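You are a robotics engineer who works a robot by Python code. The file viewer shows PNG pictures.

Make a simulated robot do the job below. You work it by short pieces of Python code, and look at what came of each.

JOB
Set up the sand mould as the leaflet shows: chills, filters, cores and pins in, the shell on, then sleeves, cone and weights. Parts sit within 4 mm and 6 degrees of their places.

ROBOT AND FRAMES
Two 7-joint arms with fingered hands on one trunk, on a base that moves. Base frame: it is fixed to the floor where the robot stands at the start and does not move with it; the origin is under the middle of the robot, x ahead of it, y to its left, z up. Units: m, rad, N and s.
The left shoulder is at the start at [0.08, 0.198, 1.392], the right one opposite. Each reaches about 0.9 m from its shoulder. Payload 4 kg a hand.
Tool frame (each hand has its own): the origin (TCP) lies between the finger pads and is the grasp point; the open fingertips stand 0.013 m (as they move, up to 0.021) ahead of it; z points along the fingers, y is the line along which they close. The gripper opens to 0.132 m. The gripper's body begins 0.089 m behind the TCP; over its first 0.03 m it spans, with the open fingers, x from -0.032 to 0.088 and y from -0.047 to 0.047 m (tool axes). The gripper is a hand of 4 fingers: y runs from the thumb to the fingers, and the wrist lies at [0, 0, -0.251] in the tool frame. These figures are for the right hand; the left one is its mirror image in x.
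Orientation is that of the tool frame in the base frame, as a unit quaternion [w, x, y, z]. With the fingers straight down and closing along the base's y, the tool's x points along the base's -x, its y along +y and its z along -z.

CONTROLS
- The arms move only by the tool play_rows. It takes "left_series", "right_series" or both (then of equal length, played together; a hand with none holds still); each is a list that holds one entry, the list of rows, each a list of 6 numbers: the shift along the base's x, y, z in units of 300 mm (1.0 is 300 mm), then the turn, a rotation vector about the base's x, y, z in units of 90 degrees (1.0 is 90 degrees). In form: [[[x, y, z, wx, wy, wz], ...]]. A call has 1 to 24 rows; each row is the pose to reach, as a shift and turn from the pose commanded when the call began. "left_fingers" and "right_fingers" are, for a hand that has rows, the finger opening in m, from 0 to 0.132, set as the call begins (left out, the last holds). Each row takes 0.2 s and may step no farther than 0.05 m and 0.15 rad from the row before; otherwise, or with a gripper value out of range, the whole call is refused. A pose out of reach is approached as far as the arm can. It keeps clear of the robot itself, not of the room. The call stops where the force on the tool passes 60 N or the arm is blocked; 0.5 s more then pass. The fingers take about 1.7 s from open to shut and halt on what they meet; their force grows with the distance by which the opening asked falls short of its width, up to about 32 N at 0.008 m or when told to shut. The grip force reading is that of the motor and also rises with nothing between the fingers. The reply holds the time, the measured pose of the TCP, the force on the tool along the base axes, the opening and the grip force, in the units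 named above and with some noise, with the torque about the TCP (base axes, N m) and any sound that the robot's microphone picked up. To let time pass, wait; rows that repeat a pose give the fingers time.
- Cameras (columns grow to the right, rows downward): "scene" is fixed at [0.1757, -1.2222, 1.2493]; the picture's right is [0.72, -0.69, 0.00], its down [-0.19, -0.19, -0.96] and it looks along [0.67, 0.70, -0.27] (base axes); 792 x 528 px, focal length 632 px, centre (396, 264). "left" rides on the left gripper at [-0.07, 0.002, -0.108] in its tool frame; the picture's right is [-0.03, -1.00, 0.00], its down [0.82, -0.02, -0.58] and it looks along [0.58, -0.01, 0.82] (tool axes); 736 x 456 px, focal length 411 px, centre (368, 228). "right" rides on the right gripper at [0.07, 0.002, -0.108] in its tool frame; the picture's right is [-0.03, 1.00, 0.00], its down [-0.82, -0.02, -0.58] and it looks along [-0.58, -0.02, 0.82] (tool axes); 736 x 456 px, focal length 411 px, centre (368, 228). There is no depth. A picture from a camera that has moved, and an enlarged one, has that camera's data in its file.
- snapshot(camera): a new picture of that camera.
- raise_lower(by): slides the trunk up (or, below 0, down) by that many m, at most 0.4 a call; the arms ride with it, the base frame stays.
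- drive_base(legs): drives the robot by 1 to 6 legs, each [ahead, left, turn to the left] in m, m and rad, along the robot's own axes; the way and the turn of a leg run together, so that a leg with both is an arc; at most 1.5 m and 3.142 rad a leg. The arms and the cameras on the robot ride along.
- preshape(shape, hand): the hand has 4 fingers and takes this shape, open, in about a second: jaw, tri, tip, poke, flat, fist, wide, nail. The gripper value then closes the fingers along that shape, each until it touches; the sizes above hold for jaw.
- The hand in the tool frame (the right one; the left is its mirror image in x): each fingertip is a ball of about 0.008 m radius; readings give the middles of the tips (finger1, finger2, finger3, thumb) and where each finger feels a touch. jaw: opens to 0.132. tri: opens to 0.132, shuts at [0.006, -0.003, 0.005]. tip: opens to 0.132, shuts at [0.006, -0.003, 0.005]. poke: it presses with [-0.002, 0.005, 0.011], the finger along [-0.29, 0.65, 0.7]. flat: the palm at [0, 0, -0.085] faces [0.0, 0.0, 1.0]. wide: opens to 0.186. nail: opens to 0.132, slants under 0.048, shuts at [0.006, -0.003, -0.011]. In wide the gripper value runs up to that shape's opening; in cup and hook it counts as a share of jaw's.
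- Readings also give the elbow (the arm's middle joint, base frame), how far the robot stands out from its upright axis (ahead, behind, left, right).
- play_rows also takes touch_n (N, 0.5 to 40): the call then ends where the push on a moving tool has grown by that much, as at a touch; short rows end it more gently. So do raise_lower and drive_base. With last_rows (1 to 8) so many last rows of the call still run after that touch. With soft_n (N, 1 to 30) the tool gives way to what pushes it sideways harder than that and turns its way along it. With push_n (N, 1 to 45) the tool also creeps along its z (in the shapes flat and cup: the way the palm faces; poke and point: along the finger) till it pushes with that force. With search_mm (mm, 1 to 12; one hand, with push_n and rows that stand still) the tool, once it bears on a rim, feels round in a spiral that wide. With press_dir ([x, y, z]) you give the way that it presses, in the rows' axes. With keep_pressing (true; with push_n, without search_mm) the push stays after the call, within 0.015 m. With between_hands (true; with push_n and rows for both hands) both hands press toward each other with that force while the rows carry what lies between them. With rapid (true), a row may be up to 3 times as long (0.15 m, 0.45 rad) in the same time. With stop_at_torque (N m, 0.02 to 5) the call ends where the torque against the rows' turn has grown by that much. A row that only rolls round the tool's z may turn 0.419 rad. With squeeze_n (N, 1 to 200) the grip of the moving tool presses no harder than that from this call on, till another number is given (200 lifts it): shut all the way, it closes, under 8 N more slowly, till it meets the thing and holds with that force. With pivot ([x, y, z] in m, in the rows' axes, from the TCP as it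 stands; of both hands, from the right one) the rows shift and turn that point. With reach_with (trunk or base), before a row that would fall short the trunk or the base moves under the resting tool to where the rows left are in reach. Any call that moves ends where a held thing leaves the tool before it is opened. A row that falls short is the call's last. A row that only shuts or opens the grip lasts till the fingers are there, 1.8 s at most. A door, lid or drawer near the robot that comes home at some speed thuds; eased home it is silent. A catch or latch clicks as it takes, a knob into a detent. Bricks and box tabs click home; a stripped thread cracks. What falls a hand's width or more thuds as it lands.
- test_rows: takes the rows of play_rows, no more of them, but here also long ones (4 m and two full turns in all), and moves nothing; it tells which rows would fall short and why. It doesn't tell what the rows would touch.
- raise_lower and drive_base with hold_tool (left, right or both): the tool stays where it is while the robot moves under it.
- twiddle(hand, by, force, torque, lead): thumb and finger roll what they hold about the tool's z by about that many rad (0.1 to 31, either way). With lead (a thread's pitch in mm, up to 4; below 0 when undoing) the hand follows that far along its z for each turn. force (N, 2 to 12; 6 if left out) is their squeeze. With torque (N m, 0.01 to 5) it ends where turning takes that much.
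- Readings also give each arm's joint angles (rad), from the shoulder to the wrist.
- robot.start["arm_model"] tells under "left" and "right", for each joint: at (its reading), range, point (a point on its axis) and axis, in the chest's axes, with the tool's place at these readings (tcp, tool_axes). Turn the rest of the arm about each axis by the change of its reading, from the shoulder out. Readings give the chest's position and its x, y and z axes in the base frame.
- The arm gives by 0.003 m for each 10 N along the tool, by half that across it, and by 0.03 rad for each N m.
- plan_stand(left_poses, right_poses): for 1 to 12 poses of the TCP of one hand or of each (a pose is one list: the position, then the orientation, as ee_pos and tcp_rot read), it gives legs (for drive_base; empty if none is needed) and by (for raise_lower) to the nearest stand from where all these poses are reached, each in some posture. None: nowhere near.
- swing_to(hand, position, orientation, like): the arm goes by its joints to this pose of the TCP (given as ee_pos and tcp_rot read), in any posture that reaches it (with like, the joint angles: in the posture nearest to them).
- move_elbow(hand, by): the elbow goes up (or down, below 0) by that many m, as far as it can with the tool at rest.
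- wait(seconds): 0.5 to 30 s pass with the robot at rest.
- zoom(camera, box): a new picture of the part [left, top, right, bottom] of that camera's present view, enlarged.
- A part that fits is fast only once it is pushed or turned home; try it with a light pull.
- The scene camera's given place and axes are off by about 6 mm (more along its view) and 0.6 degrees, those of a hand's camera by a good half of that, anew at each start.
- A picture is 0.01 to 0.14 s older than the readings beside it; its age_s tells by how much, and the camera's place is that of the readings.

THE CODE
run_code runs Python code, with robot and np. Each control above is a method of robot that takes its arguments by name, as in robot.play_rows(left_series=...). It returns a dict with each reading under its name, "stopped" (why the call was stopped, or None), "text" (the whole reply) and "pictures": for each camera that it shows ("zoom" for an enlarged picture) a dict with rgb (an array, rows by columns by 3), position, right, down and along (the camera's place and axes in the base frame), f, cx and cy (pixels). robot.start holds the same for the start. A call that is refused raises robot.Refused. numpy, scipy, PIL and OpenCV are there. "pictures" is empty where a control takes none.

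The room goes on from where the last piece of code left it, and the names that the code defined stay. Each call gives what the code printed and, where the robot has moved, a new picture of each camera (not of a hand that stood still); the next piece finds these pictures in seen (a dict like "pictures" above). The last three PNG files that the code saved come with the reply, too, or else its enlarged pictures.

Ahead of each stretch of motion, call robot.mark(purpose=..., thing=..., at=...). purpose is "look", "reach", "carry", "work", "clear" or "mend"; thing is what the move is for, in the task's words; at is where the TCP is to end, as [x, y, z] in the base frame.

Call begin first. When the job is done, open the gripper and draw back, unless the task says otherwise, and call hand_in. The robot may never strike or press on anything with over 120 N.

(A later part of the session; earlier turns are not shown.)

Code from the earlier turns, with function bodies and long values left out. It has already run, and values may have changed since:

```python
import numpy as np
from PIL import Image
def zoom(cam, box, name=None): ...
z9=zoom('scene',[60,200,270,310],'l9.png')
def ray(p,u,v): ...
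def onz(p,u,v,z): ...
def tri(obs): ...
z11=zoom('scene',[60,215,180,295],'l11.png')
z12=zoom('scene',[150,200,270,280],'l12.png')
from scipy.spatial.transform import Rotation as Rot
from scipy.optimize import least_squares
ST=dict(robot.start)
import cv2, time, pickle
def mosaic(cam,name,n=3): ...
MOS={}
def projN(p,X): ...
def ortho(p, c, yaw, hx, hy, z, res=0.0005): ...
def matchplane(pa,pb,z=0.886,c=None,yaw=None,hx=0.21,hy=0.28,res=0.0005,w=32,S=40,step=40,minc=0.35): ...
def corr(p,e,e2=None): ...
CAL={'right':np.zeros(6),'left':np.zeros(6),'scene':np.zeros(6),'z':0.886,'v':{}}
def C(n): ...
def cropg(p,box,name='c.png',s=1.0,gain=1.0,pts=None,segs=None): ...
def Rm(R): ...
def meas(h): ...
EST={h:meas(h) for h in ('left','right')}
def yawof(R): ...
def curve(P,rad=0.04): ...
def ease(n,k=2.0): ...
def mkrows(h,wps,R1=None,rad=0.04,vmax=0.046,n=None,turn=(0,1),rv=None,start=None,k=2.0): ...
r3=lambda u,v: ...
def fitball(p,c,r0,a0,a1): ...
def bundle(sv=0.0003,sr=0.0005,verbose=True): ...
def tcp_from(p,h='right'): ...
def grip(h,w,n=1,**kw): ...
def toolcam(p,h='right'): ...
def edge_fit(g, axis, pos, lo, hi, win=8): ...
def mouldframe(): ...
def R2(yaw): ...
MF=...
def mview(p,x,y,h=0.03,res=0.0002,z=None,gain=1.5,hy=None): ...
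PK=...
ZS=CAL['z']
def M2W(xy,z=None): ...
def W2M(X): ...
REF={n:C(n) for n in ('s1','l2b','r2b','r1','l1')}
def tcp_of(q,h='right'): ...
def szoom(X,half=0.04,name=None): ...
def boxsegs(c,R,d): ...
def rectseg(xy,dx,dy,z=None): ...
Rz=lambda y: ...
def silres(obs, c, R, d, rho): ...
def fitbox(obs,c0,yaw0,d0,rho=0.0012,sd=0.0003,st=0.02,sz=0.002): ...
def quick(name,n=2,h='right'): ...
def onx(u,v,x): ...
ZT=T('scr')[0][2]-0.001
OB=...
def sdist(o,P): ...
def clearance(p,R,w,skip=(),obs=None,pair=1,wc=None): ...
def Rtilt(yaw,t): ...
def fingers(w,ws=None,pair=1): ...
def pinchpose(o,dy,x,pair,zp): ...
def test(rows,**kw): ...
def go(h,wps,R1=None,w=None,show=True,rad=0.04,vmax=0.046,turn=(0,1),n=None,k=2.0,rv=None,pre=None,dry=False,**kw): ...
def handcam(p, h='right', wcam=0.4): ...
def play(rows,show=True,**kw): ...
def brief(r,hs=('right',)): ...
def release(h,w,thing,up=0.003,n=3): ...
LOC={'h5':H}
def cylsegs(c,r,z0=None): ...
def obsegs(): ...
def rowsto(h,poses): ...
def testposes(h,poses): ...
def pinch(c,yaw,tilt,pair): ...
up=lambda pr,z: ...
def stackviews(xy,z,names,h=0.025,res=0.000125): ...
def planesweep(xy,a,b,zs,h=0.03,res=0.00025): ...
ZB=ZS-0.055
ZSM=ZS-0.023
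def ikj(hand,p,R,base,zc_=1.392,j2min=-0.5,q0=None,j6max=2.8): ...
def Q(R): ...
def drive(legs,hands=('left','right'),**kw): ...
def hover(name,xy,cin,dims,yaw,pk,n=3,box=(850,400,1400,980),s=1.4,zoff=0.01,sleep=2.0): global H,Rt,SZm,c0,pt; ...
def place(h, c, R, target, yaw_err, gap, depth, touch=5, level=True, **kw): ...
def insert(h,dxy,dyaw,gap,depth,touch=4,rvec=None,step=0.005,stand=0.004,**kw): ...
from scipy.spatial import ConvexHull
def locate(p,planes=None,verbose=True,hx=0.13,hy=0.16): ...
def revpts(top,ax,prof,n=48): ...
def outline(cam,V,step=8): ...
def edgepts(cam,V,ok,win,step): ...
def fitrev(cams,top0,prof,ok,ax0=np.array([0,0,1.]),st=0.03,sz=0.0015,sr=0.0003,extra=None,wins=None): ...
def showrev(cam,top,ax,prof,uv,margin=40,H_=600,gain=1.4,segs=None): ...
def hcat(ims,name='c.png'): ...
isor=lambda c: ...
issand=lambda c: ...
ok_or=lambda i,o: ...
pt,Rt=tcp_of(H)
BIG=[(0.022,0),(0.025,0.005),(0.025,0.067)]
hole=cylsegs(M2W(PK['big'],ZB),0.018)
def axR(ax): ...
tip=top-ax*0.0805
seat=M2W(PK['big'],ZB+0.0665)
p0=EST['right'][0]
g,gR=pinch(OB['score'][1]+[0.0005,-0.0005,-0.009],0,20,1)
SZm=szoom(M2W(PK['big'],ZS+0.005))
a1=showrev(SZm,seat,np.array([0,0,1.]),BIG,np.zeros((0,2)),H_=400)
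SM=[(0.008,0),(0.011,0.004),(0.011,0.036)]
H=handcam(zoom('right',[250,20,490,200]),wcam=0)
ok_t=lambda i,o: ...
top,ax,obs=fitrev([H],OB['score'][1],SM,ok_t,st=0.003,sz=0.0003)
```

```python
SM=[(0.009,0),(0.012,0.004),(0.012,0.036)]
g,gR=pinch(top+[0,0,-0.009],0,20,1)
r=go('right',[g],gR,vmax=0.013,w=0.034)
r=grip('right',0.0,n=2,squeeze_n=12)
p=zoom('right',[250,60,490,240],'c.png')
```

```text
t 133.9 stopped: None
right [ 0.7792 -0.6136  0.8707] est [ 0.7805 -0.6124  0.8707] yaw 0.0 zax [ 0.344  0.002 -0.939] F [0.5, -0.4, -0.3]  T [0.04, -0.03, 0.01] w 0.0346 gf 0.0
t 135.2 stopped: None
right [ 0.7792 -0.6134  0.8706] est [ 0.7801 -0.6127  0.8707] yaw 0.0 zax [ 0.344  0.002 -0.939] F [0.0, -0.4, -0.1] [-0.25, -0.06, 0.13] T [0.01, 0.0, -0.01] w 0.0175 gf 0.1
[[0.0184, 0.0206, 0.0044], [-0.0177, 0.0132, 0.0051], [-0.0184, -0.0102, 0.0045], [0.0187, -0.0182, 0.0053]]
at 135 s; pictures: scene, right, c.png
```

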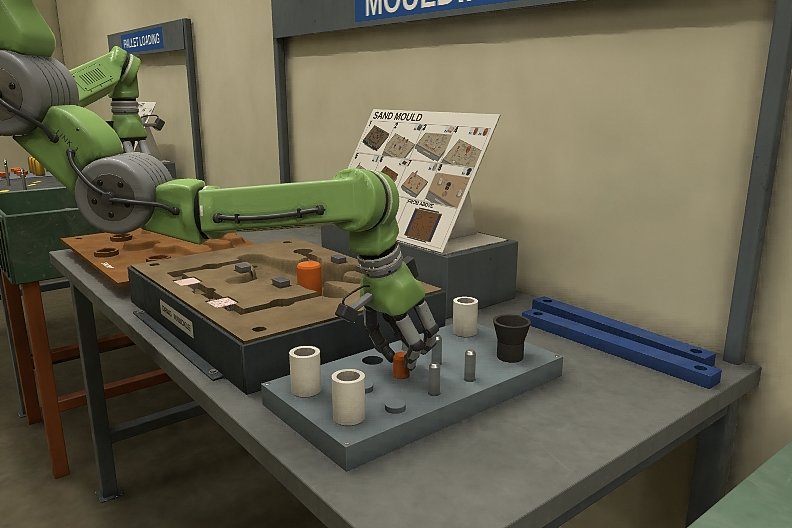

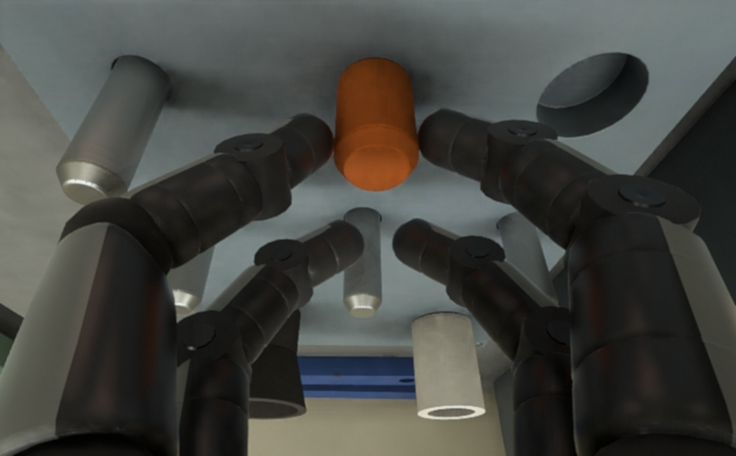

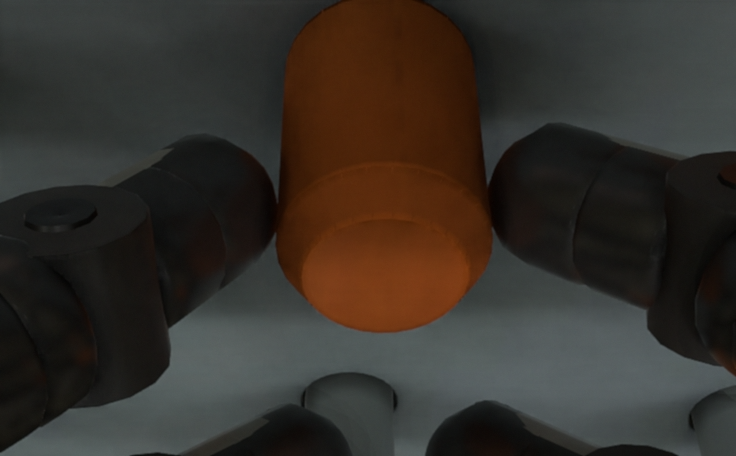

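```python
def close(h,sq,n=4):
    for i in range(3):
        r=play({h:np.zeros((n,6))},show=False,**{h+'_fingers':0.0},squeeze_n=sq)
        if r[h+'_finger_force']>0.55*min(sq,30): break
        n=3
    brief(r,(h,)); print(r[h+'_fingertips']); return r
r=close('right',12,3)
p=zoom('right',[250,50,490,230],'c.png')
```

```text
t 136.3 stopped: None
right [ 0.7791 -0.6134  0.8705] est [ 0.7798 -0.6129  0.8706] yaw 0.0 zax [ 0.344  0.002 -0.939] F [1.2, 0.5, 1.0] [-0.2, 0.02, 0.25] T [0.01, 0.03, -0.01] w 0.0129 gf 11.8
 touch [[0.0177, 0.0123, 0.0056], None, None, [0.0169, -0.0124, 0.0053]]
[[0.0185, 0.0171, 0.0056], [-0.0178, 0.0057, 0.0049], [-0.0176, -0.0033, 0.0047], [0.0185, -0.0169, 0.0043]]
at 136 s; pictures: scene, right, c.png
```

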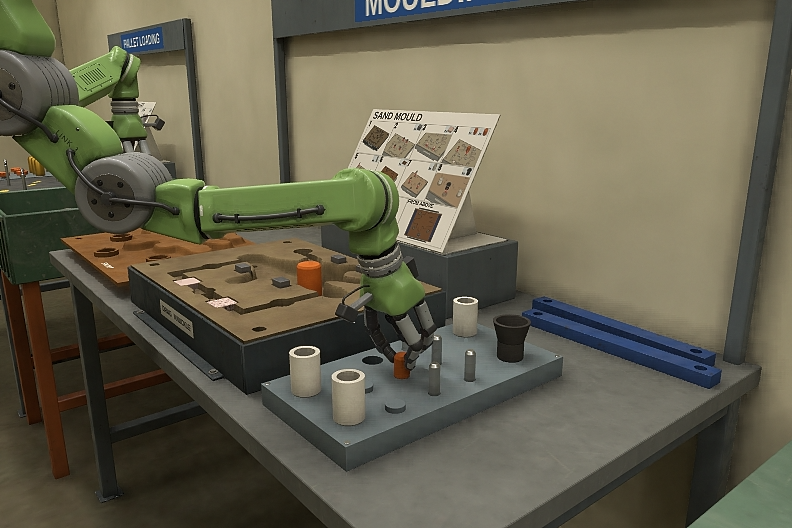

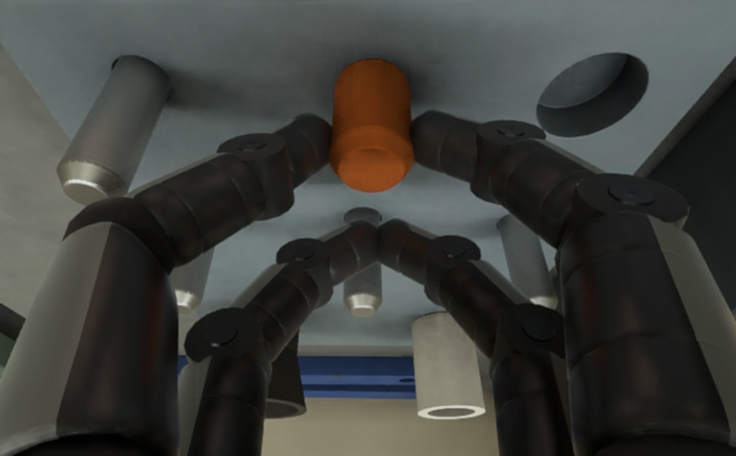

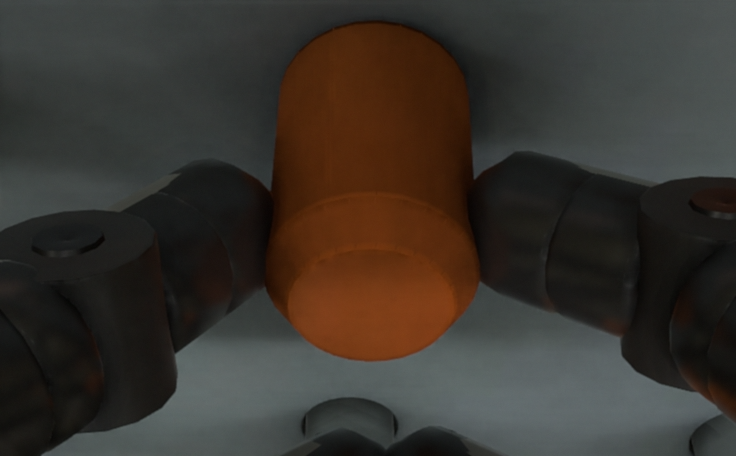

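```python
pe,Re=EST['right']; tin=Re.T@(np.r_[pe[:2]+(Re@[0.018,0,0.005])[:2]+[0.0015,0],0.8693]-pe)
tg=M2W(PK['small'],ZSM+0.05+0.012)-Re@tin
robot.mark(purpose='carry',thing='small core',at=tg.tolist())
r=go('right',[[pe[0],pe[1],0.965],[tg[0],tg[1],0.965],tg],Re,rad=[0.02,0.025],pre=[[0,0,0.005],[0,0,0.018]],k=3)
time.sleep(2)
H=locate(quick('h14',3)); LOC['h14']=H; pt,Rt=tcp_of(H); print(pt)
SZm=szoom(M2W(PK['small'],ZS+0.01))
top,ax,obs=fitrev([H,SZm],pt+Rt@tin,SM,ok_or,st=0.06,sz=0.003)
hole=cylsegs(M2W(PK['small'],ZSM),0.009)
hcat([showrev(o[0],top,ax,SM,o[1],segs=hole+cylsegs(top-ax*0.05,0.007)) for o in obs])
print('offset at stem end',W2M(top-ax*0.05)-PK['small'],(top-ax*0.05)[2]-ZSM)
```

```text
t 141.3 stopped: None
right [ 0.8848 -0.0268  0.9259] est [ 0.8825 -0.0277  0.9258] yaw 0.0 zax [ 0.344  0.002 -0.939] F [0.6, 0.2, -0.6]  T [0.02, 0.01, -0.02] w 0.0123 gf 11.6
 touch [[0.018, 0.0112, 0.0055], None, None, [0.0171, -0.0117, 0.0048]]
locate n 15 corr [-0.3  0.5 -0.6  1.  -0.2  0.9] med 0.00011
[ 0.8833 -0.0274  0.9251]
rev top [ 0.8705 -0.0275  0.9247] ax [ 0.005 -0.017  1.   ] dr -0.0001 n [57, 28] res 0.2
offset at stem end [0.0023 0.0017] 0.012293890450269962
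at 141 s; pictures: scene, right, c.png
```

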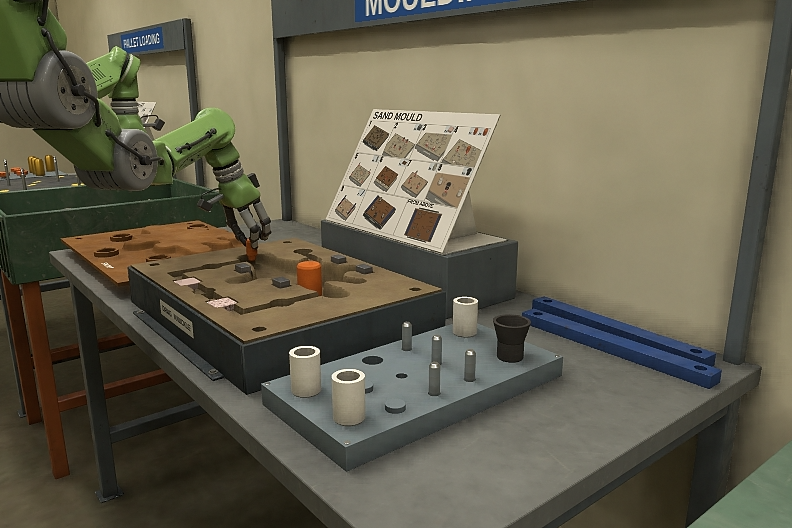

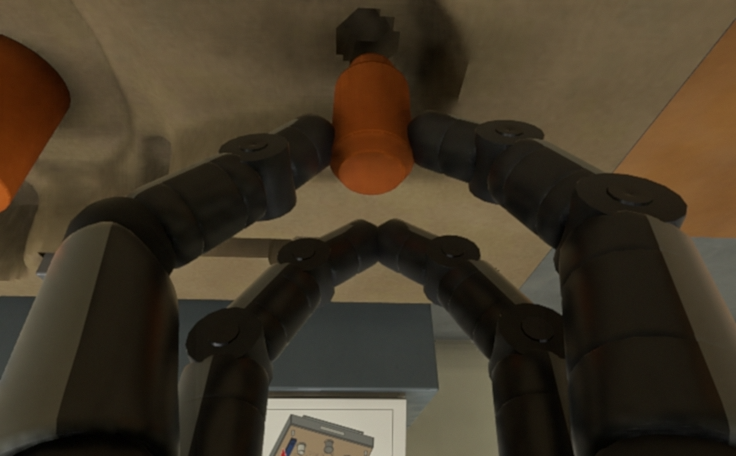

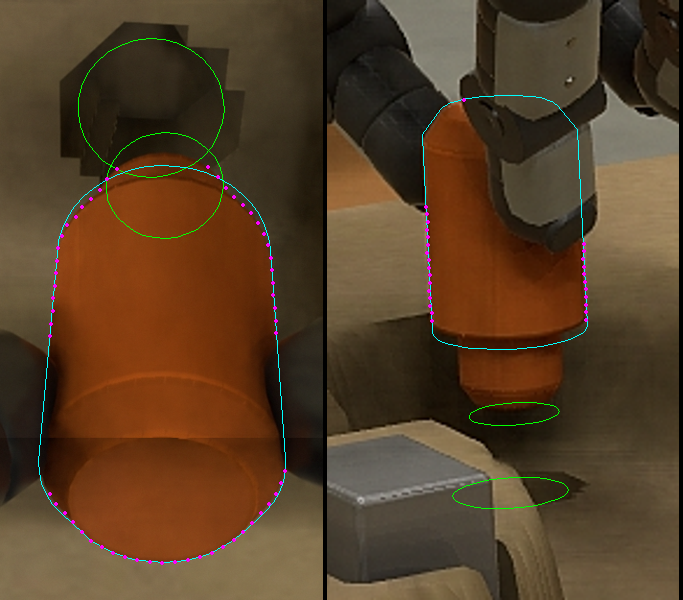

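```python
SM=[(0.009,0),(0.012,0.004),(0.012,0.0348)]
top,ax,obs=fitrev([H,SZm],top,SM,ok_or,ax0=np.array([0,0,1.]),st=0.06,sz=0.003,wins=(0.001,0.0007))
tip=top-ax*0.047; print('offset at stem end',W2M(tip)-PK['small'],tip[2]-ZSM)
EST['right']=(pt,Rt)
robot.mark(purpose='carry',thing='small core',at=(pt-[0,0,tip[2]-ZSM+0.012]).tolist())
r=place('right',tip,axR(ax),M2W(PK['small']),0,tip[2]-ZSM,0.0125,touch=5)
SZm=szoom(M2W(PK['small'],ZS+0.005)); seat=M2W(PK['small'],ZSM+0.0348)
hcat([showrev(SZm,seat,np.array([0,0,1.]),SM,np.zeros((0,2)),H_=450)])
```

```text
rev top [ 0.8703 -0.0275  0.9248] ax [-0.001 -0.016  1.   ] dr -0.0001 n [52, 31] res 0.19
offset at stem end [0.0024 0.0016] 0.01541493347207068
t 143.1 stopped: None
right [ 0.8799 -0.0287  0.899 ] est [ 0.8806 -0.0282  0.8977] yaw 0.2 zax [ 0.337 -0.017 -0.941] F [0.0, 1.3, 0.5]  T [0.02, -0.01, 0.0] w 0.0122 gf 12.1
 touch [[0.0181, 0.0122, 0.0043], None, None, [0.0169, -0.0117, 0.005]]
went down 0.0274 of 0.0279 gap 0.0154
at 143 s; pictures: scene, right, c.png
```

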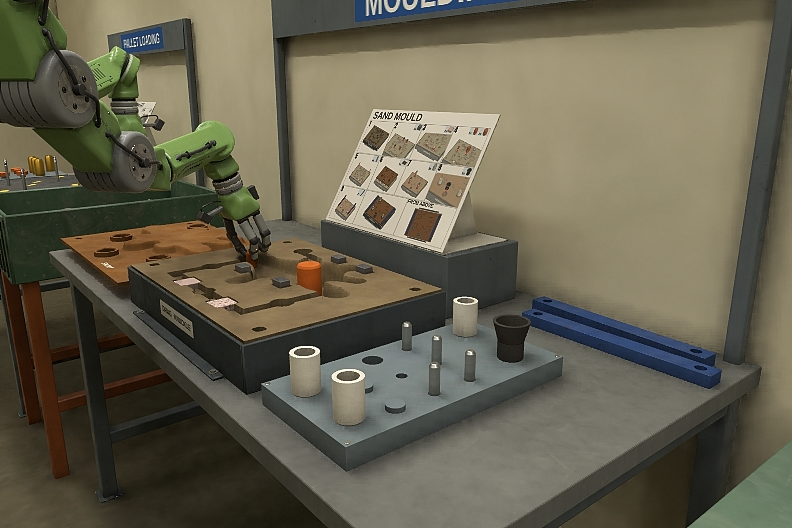

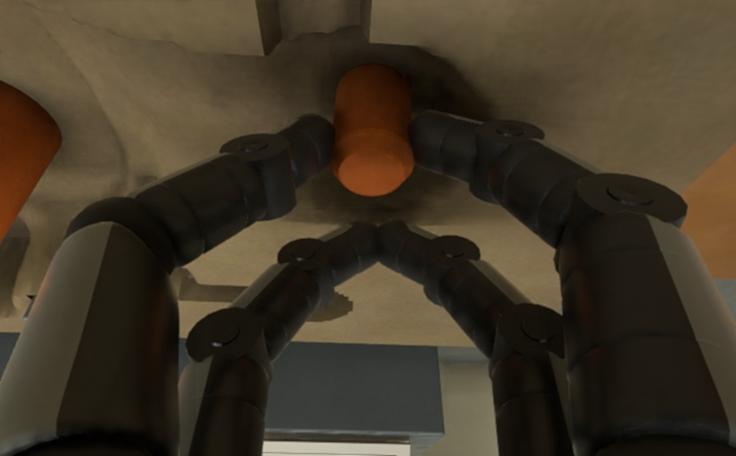

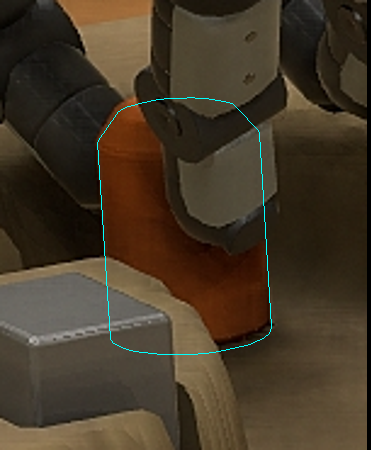

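```python
release('right',0.032,'small core',up=0.002,n=3)
del OB['score']
mosaic('left','l4')
SZm=szoom(M2W(PK['small'],ZS+0.005)); hcat([showrev(SZm,seat,np.array([0,0,1.]),SM,np.zeros((0,2)),H_=350)],'e.png')
cropg(MOS['l3'],[0,200,1700,1000],'c.png',0.8,1.2); cropg(MOS['l4'],[400,0,1900,700],'d.png',0.9,1.2);
```

```text
at 145 s; pictures: scene, right, e.png, c.png, d.png
```

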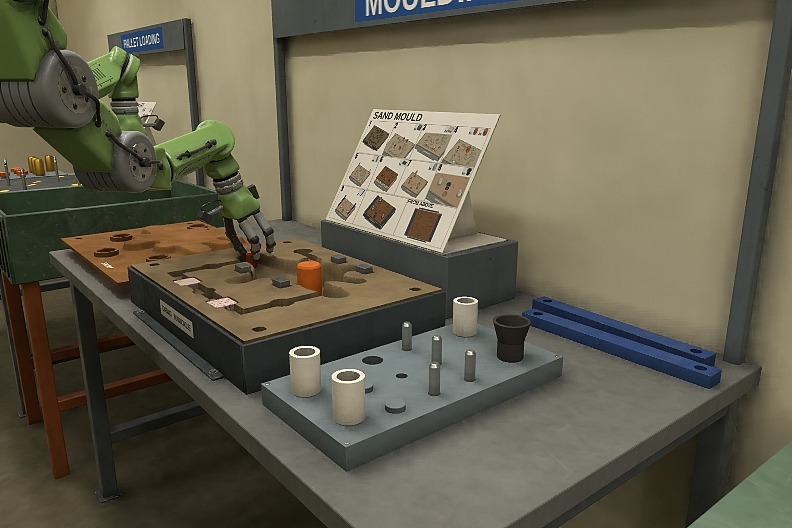

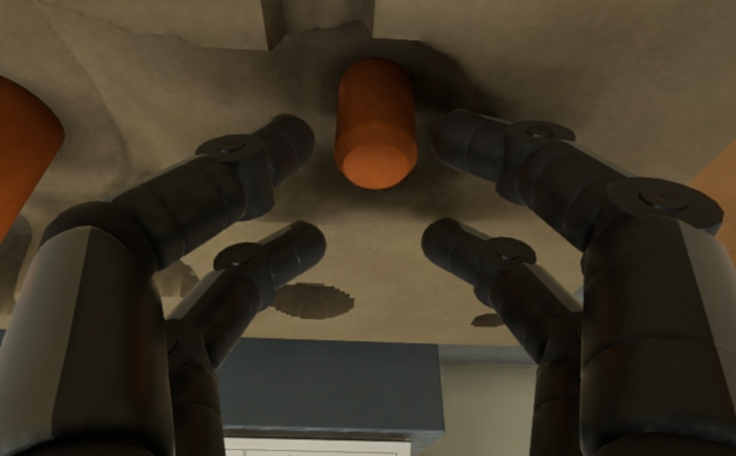

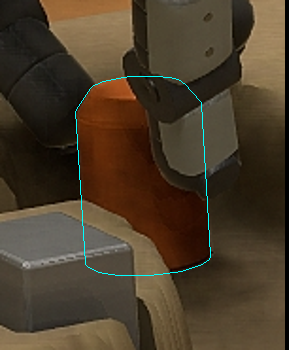

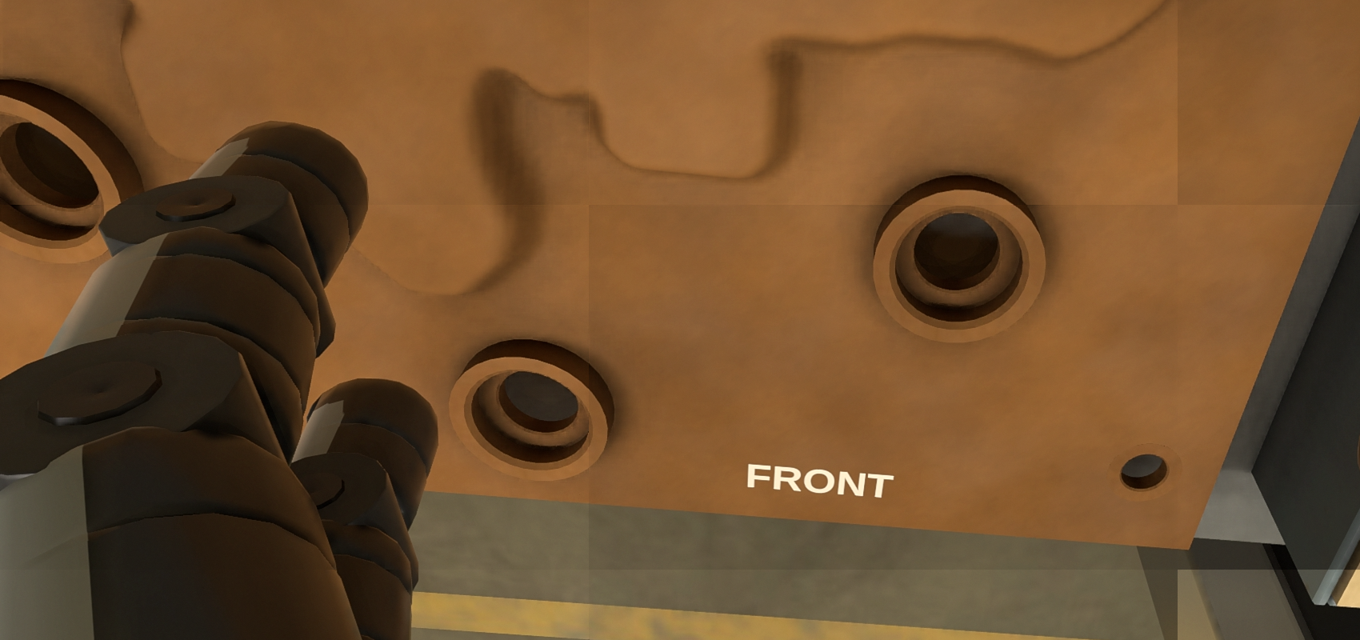

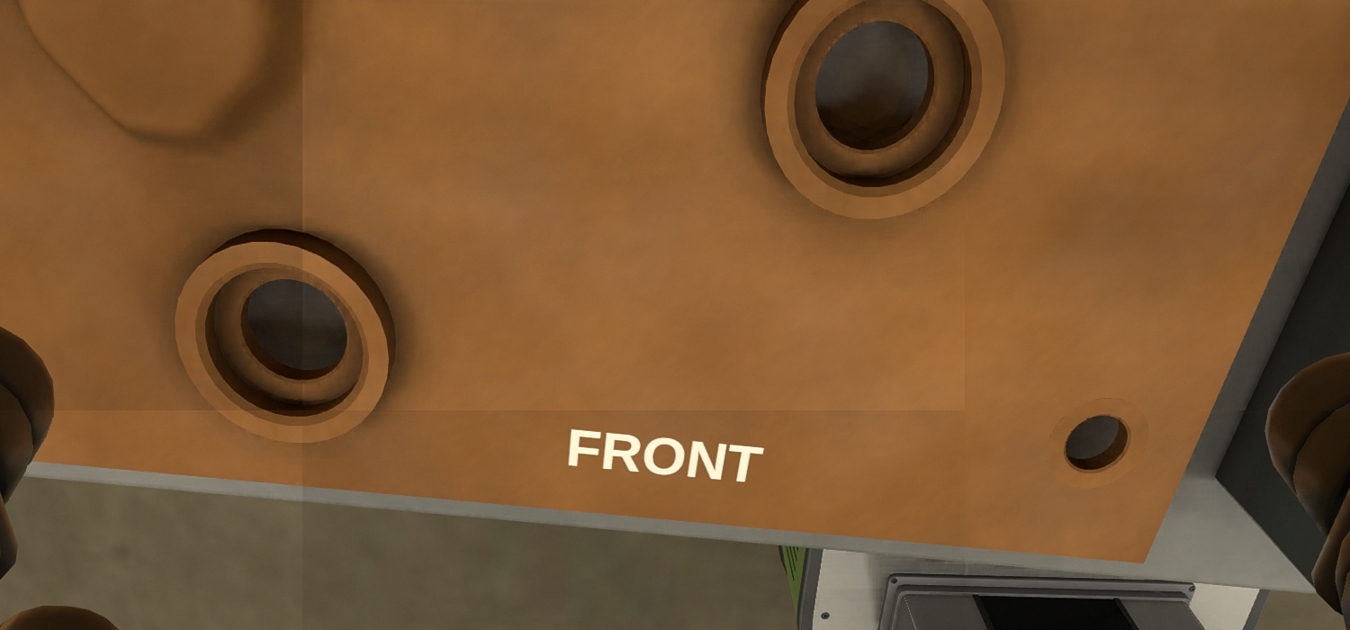

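```python
L3=C('l3'); L4=C('l4'); S1=REF['s1']
l3=lambda u,v:(L3,u/0.8,200+v/0.8); l4=lambda u,v:(L4,400+u/0.9,v/0.9)
Z11=corr(dict(z11,cam='scene'),CAL['scene']); Z12=corr(dict(z12,cam='scene'),CAL['scene']); Z9=corr(dict(z9,cam='scene'),CAL['scene'])
print('corner',tri([l3(1189,549),l4(1145,563),(Z11,381,448)]))
print('hole',tri([l3(1144,472),l4(1096,443)]))
print('F',tri([l3(749,464),l4(572,430)]))
print('sprue collar',tri([l3(529,418),l4(282,342),(Z11,305,234)]))
print('right collar',tri([l3(959,265),(Z11,650,276)]))
zsh=tri([l3(1189,549),l4(1145,563),(Z11,381,448)])[0][2]
print('edge bottom',tri([l3(1189,549),l4(1145,563)])[0], [ (z,projN(Z11,np.r_[tri([l3(1189,549),l4(1145,563),(Z11,381,448)])[0][:2],zsh-z]).round()) for z in (0,0.006,0.008,0.01)])
for n,(c_,u,v) in dict(hNL=(Z11,123,155),hFL=(Z12,261,156),cFL=(Z12,321,135)).items(): print(n,onz(c_,u,v,zsh))
zcl=tri([l3(529,418),l4(282,342),(Z11,305,234)])[0][2]
for n,(c_,u,v) in dict(left=(Z11,404,135),far=(Z12,312,171)).items(): print(n,onz(c_,u,v,zcl))
print('collar dia',np.linalg.norm(onz(*l3(873,262),zcl)-onz(*l3(1046,265),zcl)),np.linalg.norm(onz(*l3(895,262),zcl)-onz(*l3(1022,265),zcl)),np.linalg.norm(onz(*l4(175,330),zcl)-onz(*l4(390,352),zcl)),'hole',np.linalg.norm(onz(*l3(1120,473),zsh)-onz(*l3(1168,470),zsh)))
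ims=[ortho(c_,(0.86,0.40),-4.7,0.24,0.32,zsh,0.0008) for c_ in (S1,L3)]
Image.fromarray(np.hstack(ims)).save('c.png')
zoom('scene',[60,230,150,290],'d.png');
```

```text
corner (array([0.632 , 0.1342, 0.8396]), [0.0012, 0.0017, 0.001])
hole (array([0.6775, 0.163 , 0.8434]), [0.0014, 0.0014])
F (array([0.6791, 0.32  , 0.8454]), [0.0012, 0.0012])
sprue collar (array([0.7043, 0.4003, 0.8503]), [0.0015, 0.0021, 0.0011])
right collar (array([0.7714, 0.2432, 0.8514]), [0.0006, 0.0006])
edge bottom [0.6358 0.1362 0.8437] [(0, array([384., 448.])), (0.006, array([386., 466.])), (0.008, array([387., 472.])), (0.01, array([388., 477.]))]
hNL [0.7122 0.6397 0.8396]
hFL [1.0311 0.6134 0.8396]
cFL [1.0747 0.6395 0.8396]
left [0.7966 0.5471 0.8503]
far [1.01   0.518  0.8503]
collar dia 0.05836572660681421 0.04286646552659926 0.0584813282645949 hole 0.019269509742195684
at 145 s; pictures: c.png, d.png
```

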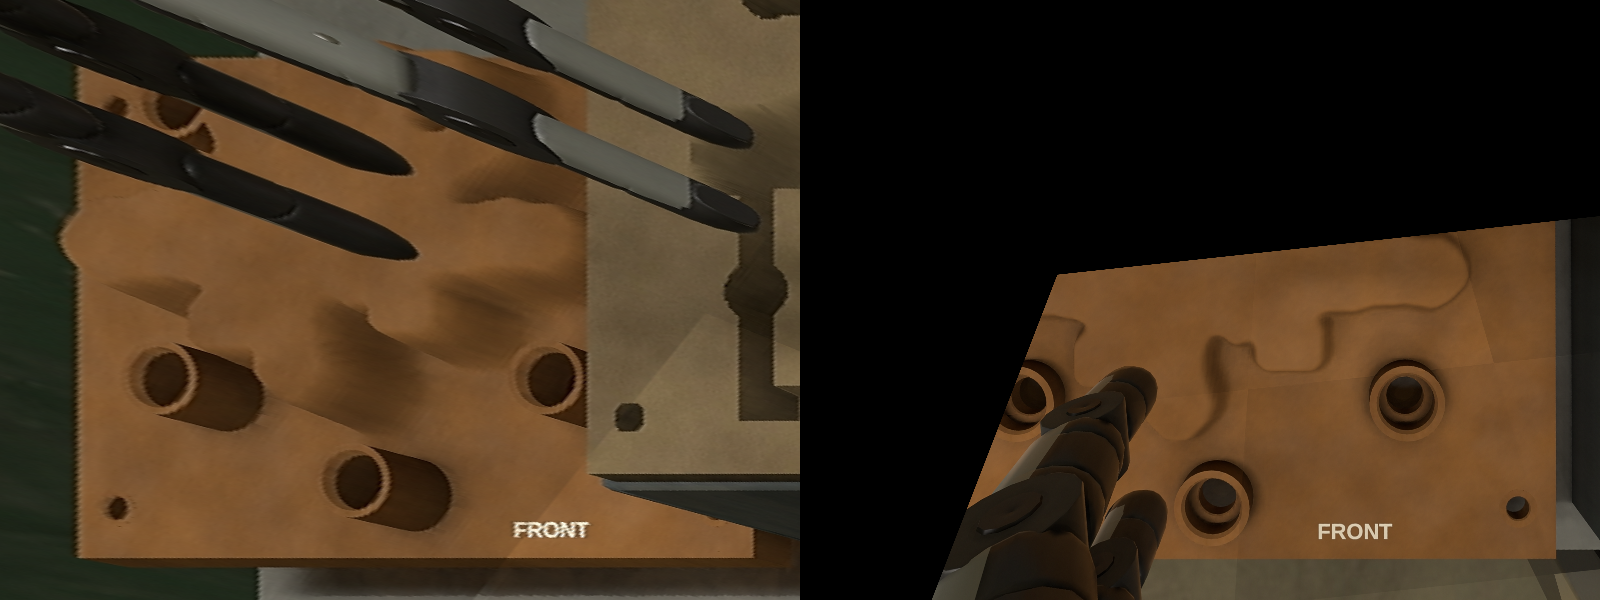

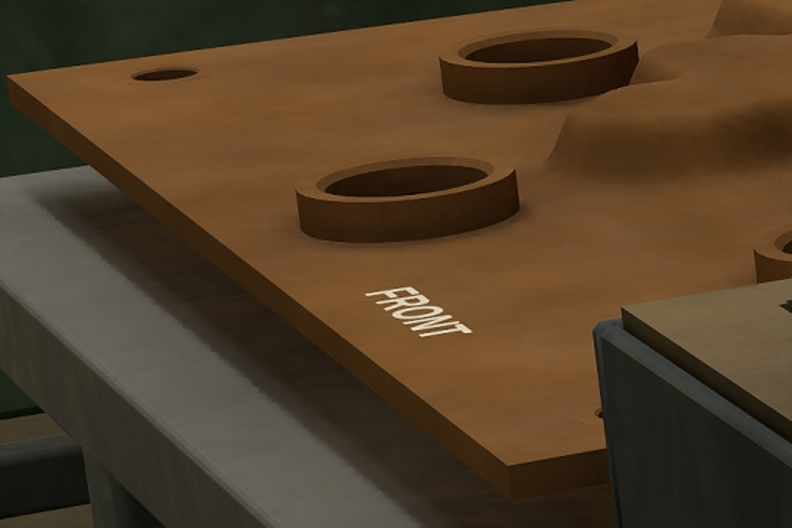

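```python
base=(0.2995,-0.1018)
for hn,pn in (('pNR','pinC'),('pFR','pinD'),('pNL','pinB'),('pFL','pinA')):
    for yaw,tilt,pair in ((-5,0,1),(-5,15,-1),(-5,25,-1),(-40,20,-1),(-10,15,1),(-10,20,1),(25,25,1),(25,30,1),(28,35,1)):
        es=[ikj('right',*pinch(c_,yaw,tilt,pair),base,1.395)[1] for c_ in (M2W(PK[hn],0.972),M2W(PK[hn],0.92),OB[pn][1]-[0,0,0.01],np.r_[OB[pn][1][:2],0.972])]
        p_,R_=pinch(OB[pn][1]-[0,0,0.011],yaw,tilt,pair)
        if max(es)<0.001: print(hn,pn,yaw,tilt,pair,clearance(p_,R_,0.028,(pn,),pair=pair,wc=0.016))
```

```text
pNR pinC -10 15 1 (np.float64(0.0198), 'pinD')
pNR pinC -10 20 1 (np.float64(0.021), 'pinD')
pFR pinD -10 15 1 (np.float64(0.0187), 'pinB')
pNL pinB -5 0 1 (np.float64(0.0191), 'pinD')
pNL pinB -10 15 1 (np.float64(0.0191), 'pinA')
pNL pinB -10 20 1 (np.float64(0.0189), 'pinA')
at 145 s; pictures: none, as the robot has not moved
```

```python
for hn,pn in (('pNR','pinC'),('pFR','pinD'),('pFL','pinA')):
    for yaw,tilt,pair in ((-5,0,1),(-5,15,-1),(-10,10,1),(-10,20,1),(-10,30,1),(25,25,1),(28,35,1),(-60,20,1)):
        o_=[ikj('right',*pinch(c_,yaw,tilt,pair),base,1.395) for c_ in (M2W(PK[hn],0.965),M2W(PK[hn],0.92),OB[pn][1]-[0,0,0.01],np.r_[OB[pn][1][:2],0.965])]
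        print(hn,yaw,tilt,pair,[round(e*1000) for q,e in o_],o_[0][0].round(2))
```

```text
pNR -5 0 1 [2, 0, 0, 0] [ 0.4  -0.5   0.94  1.6   1.9   2.8   0.02]
pNR -5 15 -1 [38, 13, 0, 0] [ 0.37 -0.5   1.46  0.79  1.82  2.8   0.02]
pNR -10 10 1 [0, 0, 0, 0] [ 0.44 -0.5   0.71  1.91  2.17  2.55  0.3 ]
pNR -10 20 1 [0, 0, 0, 0] [ 0.49 -0.5   0.46  2.17  2.44  2.26  0.48]
pNR -10 30 1 [0, 0, 34, 0] [ 0.56 -0.5   0.2   2.39  2.7   1.94  0.6 ]
pNR 25 25 1 [0, 0, 25, 0] [ 0.71 -0.49  0.53  2.06  2.64  2.41 -0.32]
pNR 28 35 1 [0, 26, 66, 22] [ 0.87 -0.35  0.2   2.23  2.86  2.4  -0.44]
pNR -60 20 1 [0, 0, 0, 0] [ 0.25 -0.5   0.54  2.08  1.99  2.38  1.37]
pFR -5 0 1 [1, 15, 21, 0] [ 0.24  1.3  -0.21  0.33  2.63  1.7   0.9 ]
pFR -5 15 -1 [33, 42, 44, 20] [ 0.23  1.44 -0.32  0.21  2.54  1.89  0.86]
pFR -10 10 1 [0, 0, 0, 0] [0.25 0.72 0.3  0.69 2.56 1.87 0.91]
pFR -10 20 1 [0, 0, 5, 0] [0.25 0.48 0.42 0.92 2.62 1.78 0.94]
pFR -10 30 1 [0, 0, 40, 5] [0.26 0.3  0.46 1.11 2.7  1.62 1.01]
pFR 25 25 1 [0, 15, 47, 5] [0.35 0.58 0.18 1.08 2.86 1.84 0.24]
pFR 28 35 1 [42, 57, 91, 48] [ 0.37  0.77 -0.41  1.63  2.86  1.95  0.17]
pFR -60 20 1 [0, 0, 0, 0] [0.15 0.62 0.3  0.84 2.27 1.88 1.84]
pFL -5 0 1 [94, 105, 0, 0] [-0.47  1.38 -0.25  0.27  2.72  1.59  1.71]
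pFL -5 15 -1 [117, 126, 0, 0] [-0.45  1.4  -0.25  0.27  2.77  1.84  1.61]
pFL -10 10 1 [61, 73, 0, 0] [-0.51  1.18 -0.13  0.49  2.58  1.64  1.81]
pFL -10 20 1 [34, 46, 0, 0] [-0.55  1.46 -0.31  0.14  2.58  1.19  2.08]
pFL -10 30 1 [13, 29, 7, 0] [-0.6   1.31 -0.24  0.27  2.41  1.16  2.2 ]
pFL 25 25 1 [0, 21, 20, 0] [-0.5   1.27 -0.21  0.33  2.81  1.12  1.34]
pFL 28 35 1 [0, 1, 68, 26] [-0.49  0.76  0.16  0.71  2.81  1.2   1.24]
pFL -60 20 1 [83, 94, 0, 0] [-0.59  1.14 -0.1   0.52  2.3   1.84  2.67]
at 145 s; pictures: none, as the robot has not moved
```

```python
PIN=[(0.005,0),(0.008,0.005),(0.008,0.046)]
def pintop(H,guess):
    # bright flat top of the pin nearest to the guess
    u,v=projN(H,guess); sc=H['f']/((guess-H['position'])@H['along']); return u,v,sc
PY,PT=-10,12
def reachpin(pn,thing,zc_=0.95,via=None):
    global H
    p0=EST['right'][0]; g,gR=pinch(OB[pn][1]+[0,0,-0.012],PY,PT,1)
    robot.mark(purpose='reach',thing=thing,at=g.tolist())
    wp=[[p0[0],p0[1],zc_]]+(via or [])+[[g[0],g[1],zc_],g+[0,0,0.026]]
    r=go('right',wp,gR,rad=[0.02]+[0.1]*len(via or [])+[0.025],k=3,turn=(0.1,0.9),w=0.029 if abs(ST['right_gripper_width']-0.029)>0.004 else None)
    time.sleep(1)
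    H=handcam(zoom('right',[270,10,470,190]),wcam=0)
    t=OB[pn][1]
    cropg(H,[100,0,636,456],'c.png',1,1.2,segs=cylsegs(t,0.005)+cylsegs(t-[0,0,0.005],0.008,ZT))
    print(projN(H,t)-[100,0])
reachpin('pinC','first pin')
```

```text
t 149.9 stopped: None
right [ 0.7759 -0.6838  0.9051] est [ 0.776  -0.6852  0.9031] yaw -10.2 zax [ 0.203 -0.032 -0.979] F [-0.3, -0.3, 0.3]  T [-0.03, 0.03, -0.05] w 0.032 gf 0.2
[264.4416 263.7579]
at 150 s; pictures: scene, right, c.png
```

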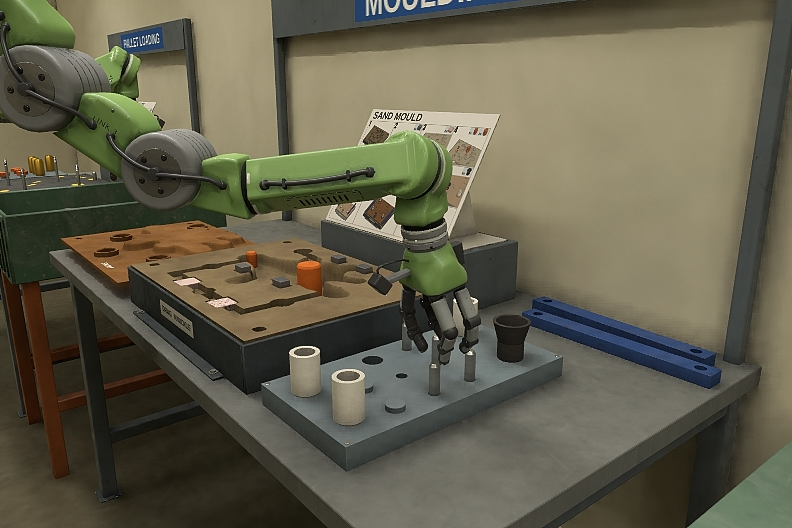

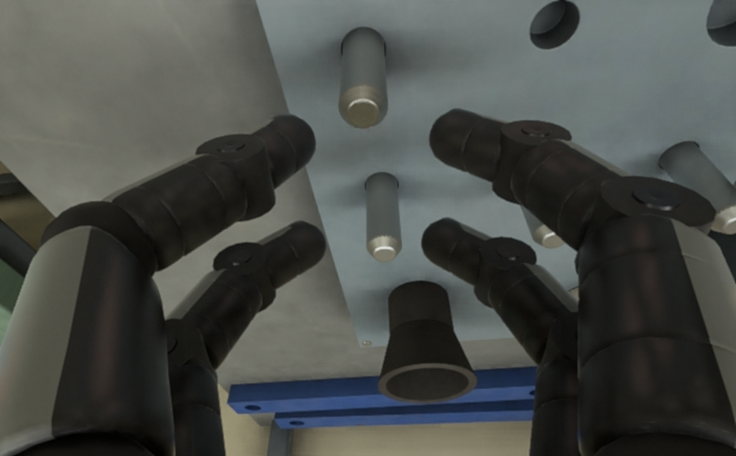

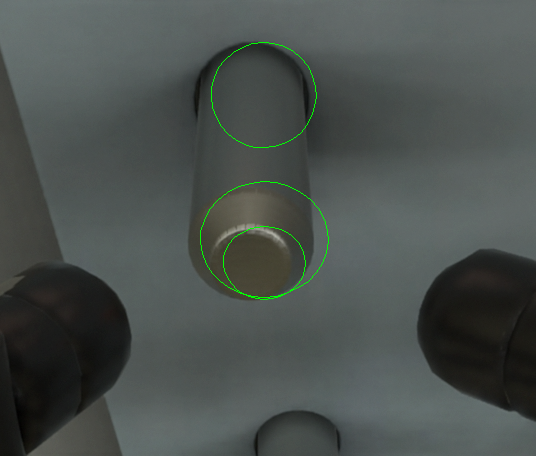

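```python
def pinpos(u,v,wpx):
    # top centre from the pixel of its flat and the width of its shank at the chamfer
    o,d=ray(H,u+100,v); dep=H['f']*0.0159/wpx; a=np.array(H['along'])
    X1=o+d*(dep-0.005*(-a[2]))/(d@a); X0=onz(H,u+100,v,0.880); print('by size',X1,'by height',X0); return 0.5*(X0+X1)
def takepin(t):
    g,gR=pinch(t+[0,0,-0.012],PY,PT,1)
    go('right',[g],gR,vmax=0.013,show=False)
    return close('right',14)
r=takepin(pinpos(251,266,125.5))
p=zoom('right',[270,30,470,210],'c.png')
```

```text
by size [ 0.7603 -0.6848  0.8788] by height [ 0.7596 -0.6847  0.88  ]
t 153.1 stopped: None
right [ 0.7754 -0.6869  0.8755] est [ 0.7756 -0.6871  0.8756] yaw -10.3 zax [ 0.206 -0.037 -0.978] F [0.1, -0.5, -0.7] [-0.18, 0.15, 0.29] T [-0.01, 0.04, -0.01] w 0.008 gf 13.8
 touch [[0.0185, 0.0074, 0.0053], None, None, [0.017, -0.0085, 0.0045]]
[[0.018, 0.0131, 0.0047], [-0.0181, 0.0049, 0.0036], [-0.0181, -0.0045, 0.0036], [0.0175, -0.0133, 0.0055]]
at 153 s; pictures: scene, right, c.png
```

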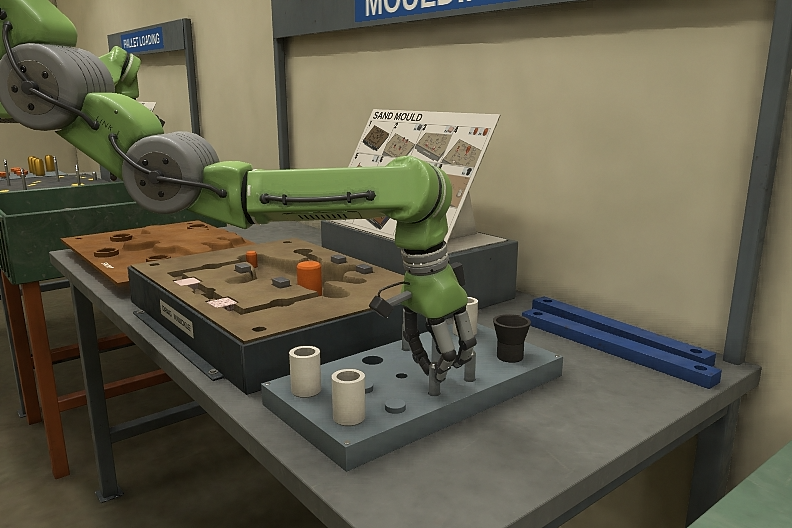

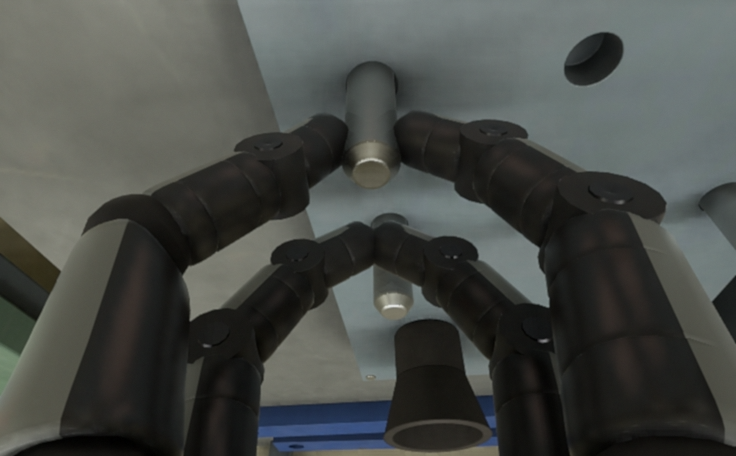

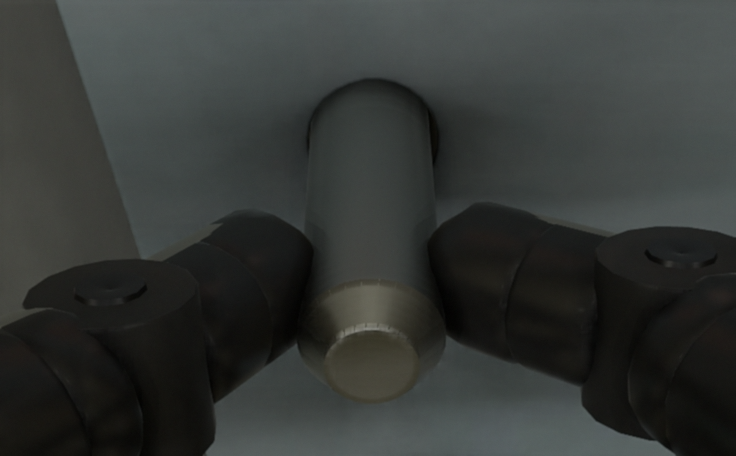

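```python
isgray=lambda c: abs(c[0]-c[1])<0.14*c[1]+2 and c[2]>0.78*c[1]
ok_pin=lambda i,o: issand(o) and (i[0]/max(i[2],1))<0.88*(o[0]/max(o[2],1))
PL=0.076
def pinprof(): return [(0.005,0),(0.008,0.005),(0.008,PL-0.004),(0.0055,PL)]
def carrypin(hn,thing,via=None,zc_=0.972,gap=0.011):
    global tin
    pe,Re=EST['right']; tin=Re.T@(np.r_[pe[:2]+(Re@[0.018,0,0.005])[:2],0.880]-pe)
    tg=M2W(PK[hn],ZS+PL+gap)-Re@tin; zc_=max(zc_,tg[2]+0.004)
    robot.mark(purpose='carry',thing=thing,at=tg.tolist())
    return go('right',[[pe[0],pe[1],zc_]]+(via or [])+[[tg[0],tg[1],zc_],tg],Re,rad=[0.02]+[0.1]*len(via or [])+[0.02],pre=[[0,0,0.006],[0,0,0.02],[0,0,0.04]],k=3)
def lookpin(hn,name,sleep=2):
    global H,pt,Rt,SZm,top,ax,obs
    time.sleep(sleep)
    H=locate(quick(name,3)); LOC[name]=H; pt,Rt=tcp_of(H); print(pt)
    SZm=szoom(M2W(PK[hn],ZS+0.04))
    top,ax,obs=fitrev([H,SZm],pt+Rt@tin,pinprof(),ok_pin,st=0.06,sz=0.003,sr=0.0001)
    hole=cylsegs(M2W(PK[hn]),0.009)
    hcat([showrev(o[0],top,ax,pinprof(),o[1],segs=hole,H_=640) for o in obs])
    tip=top-ax*PL; print('offset at tip',W2M(tip)-PK[hn],tip[2]-ZS)
r=carrypin('pNR','first pin')
lookpin('pNR','h15')
```

```text
t 156.7 stopped: None
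right [ 0.6643 -0.4189  0.9672] est [ 0.6633 -0.4202  0.9678] yaw -10.3 zax [ 0.206 -0.039 -0.978] F [1.0, 0.1, 0.2]  T [0.04, -0.01, 0.02] w 0.0075 gf 13.7
 touch [[0.0178, 0.008, 0.0052], None, None, [0.0176, -0.0078, 0.0047]]
locate n 106 corr [ 0.4 -0.3 -0.1  1.2 -2.6  0.9] med 6e-05
[ 0.6645 -0.4213  0.9679]
rev top [ 0.6496 -0.4185  0.9728] ax [ 0.004 -0.004  1.   ] dr -0.0 n [32, 40] res 0.18
offset at tip [ 0.0027 -0.0002] 0.011334300663846442
at 157 s; pictures: scene, right, c.png
```

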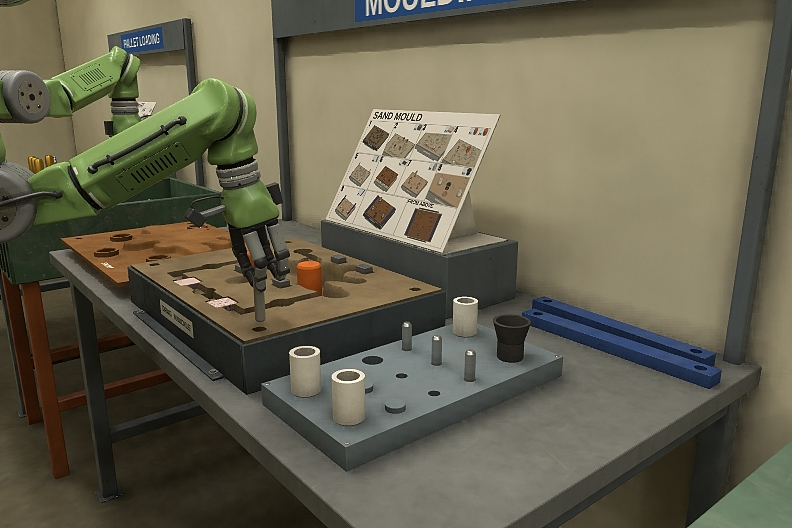

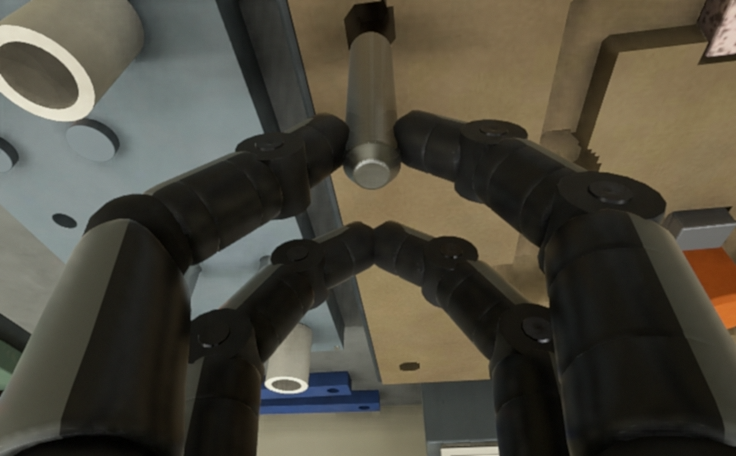

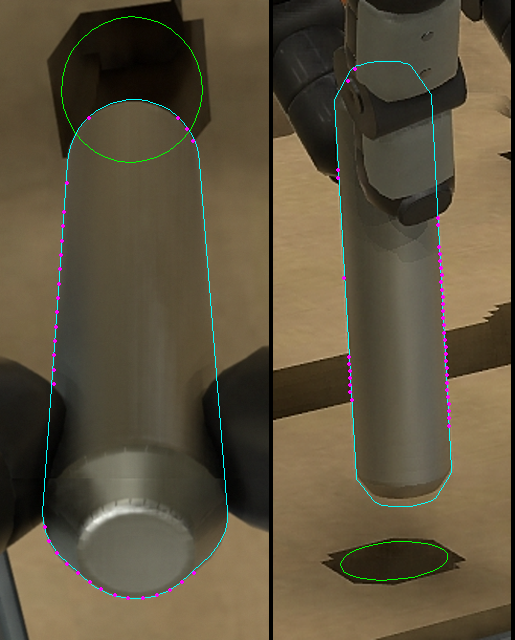

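```python
PL=0.0745
def pinprof(): return [(0.005,0),(0.008,0.005),(0.008,PL-0.002),(0.0062,PL)]
def setpin(hn,thing,depth):
    global tip
    EST['right']=(pt,Rt); tip=top-ax*PL
    robot.mark(purpose='carry',thing=thing,at=(pt-[0,0,tip[2]-ZS+0.028]).tolist())
    r=place('right',tip,axR(ax),M2W(PK[hn]),0,tip[2]-ZS,depth,touch=6)
    SZ_=szoom(M2W(PK[hn],ZS+0.03)); dz=pt[2]-EST['right'][0][2]
    hcat([showrev(SZ_,M2W(PK[hn],top[2]-dz),np.array([0,0,1.]),pinprof(),np.zeros((0,2)),H_=450)]); print('pin top',top[2]-dz-ZS)
    return r
r=setpin('pNR','first pin',0.034)
```

```text
t 159.5 stopped: stopped in row 10 (right hand): the force on the tool changed by as much as was asked; the commanded pose now lies on the row's line, as far along as the tool got
right [ 0.6605 -0.4188  0.9258] est [ 0.6605 -0.4188  0.9258] yaw -10.3 zax [ 0.206 -0.039 -0.978] F [0.3, -0.6, -0.3]  T [0.05, 0.04, 0.01] w 0.0084 gf 14.3
 touch [[0.017, 0.0087, 0.0053], None, None, [0.018, -0.0066, 0.0033]]
went down 0.0421 of 0.0468 gap 0.0128
pin top 0.045249299328432135
at 160 s; pictures: scene, right, c.png
```

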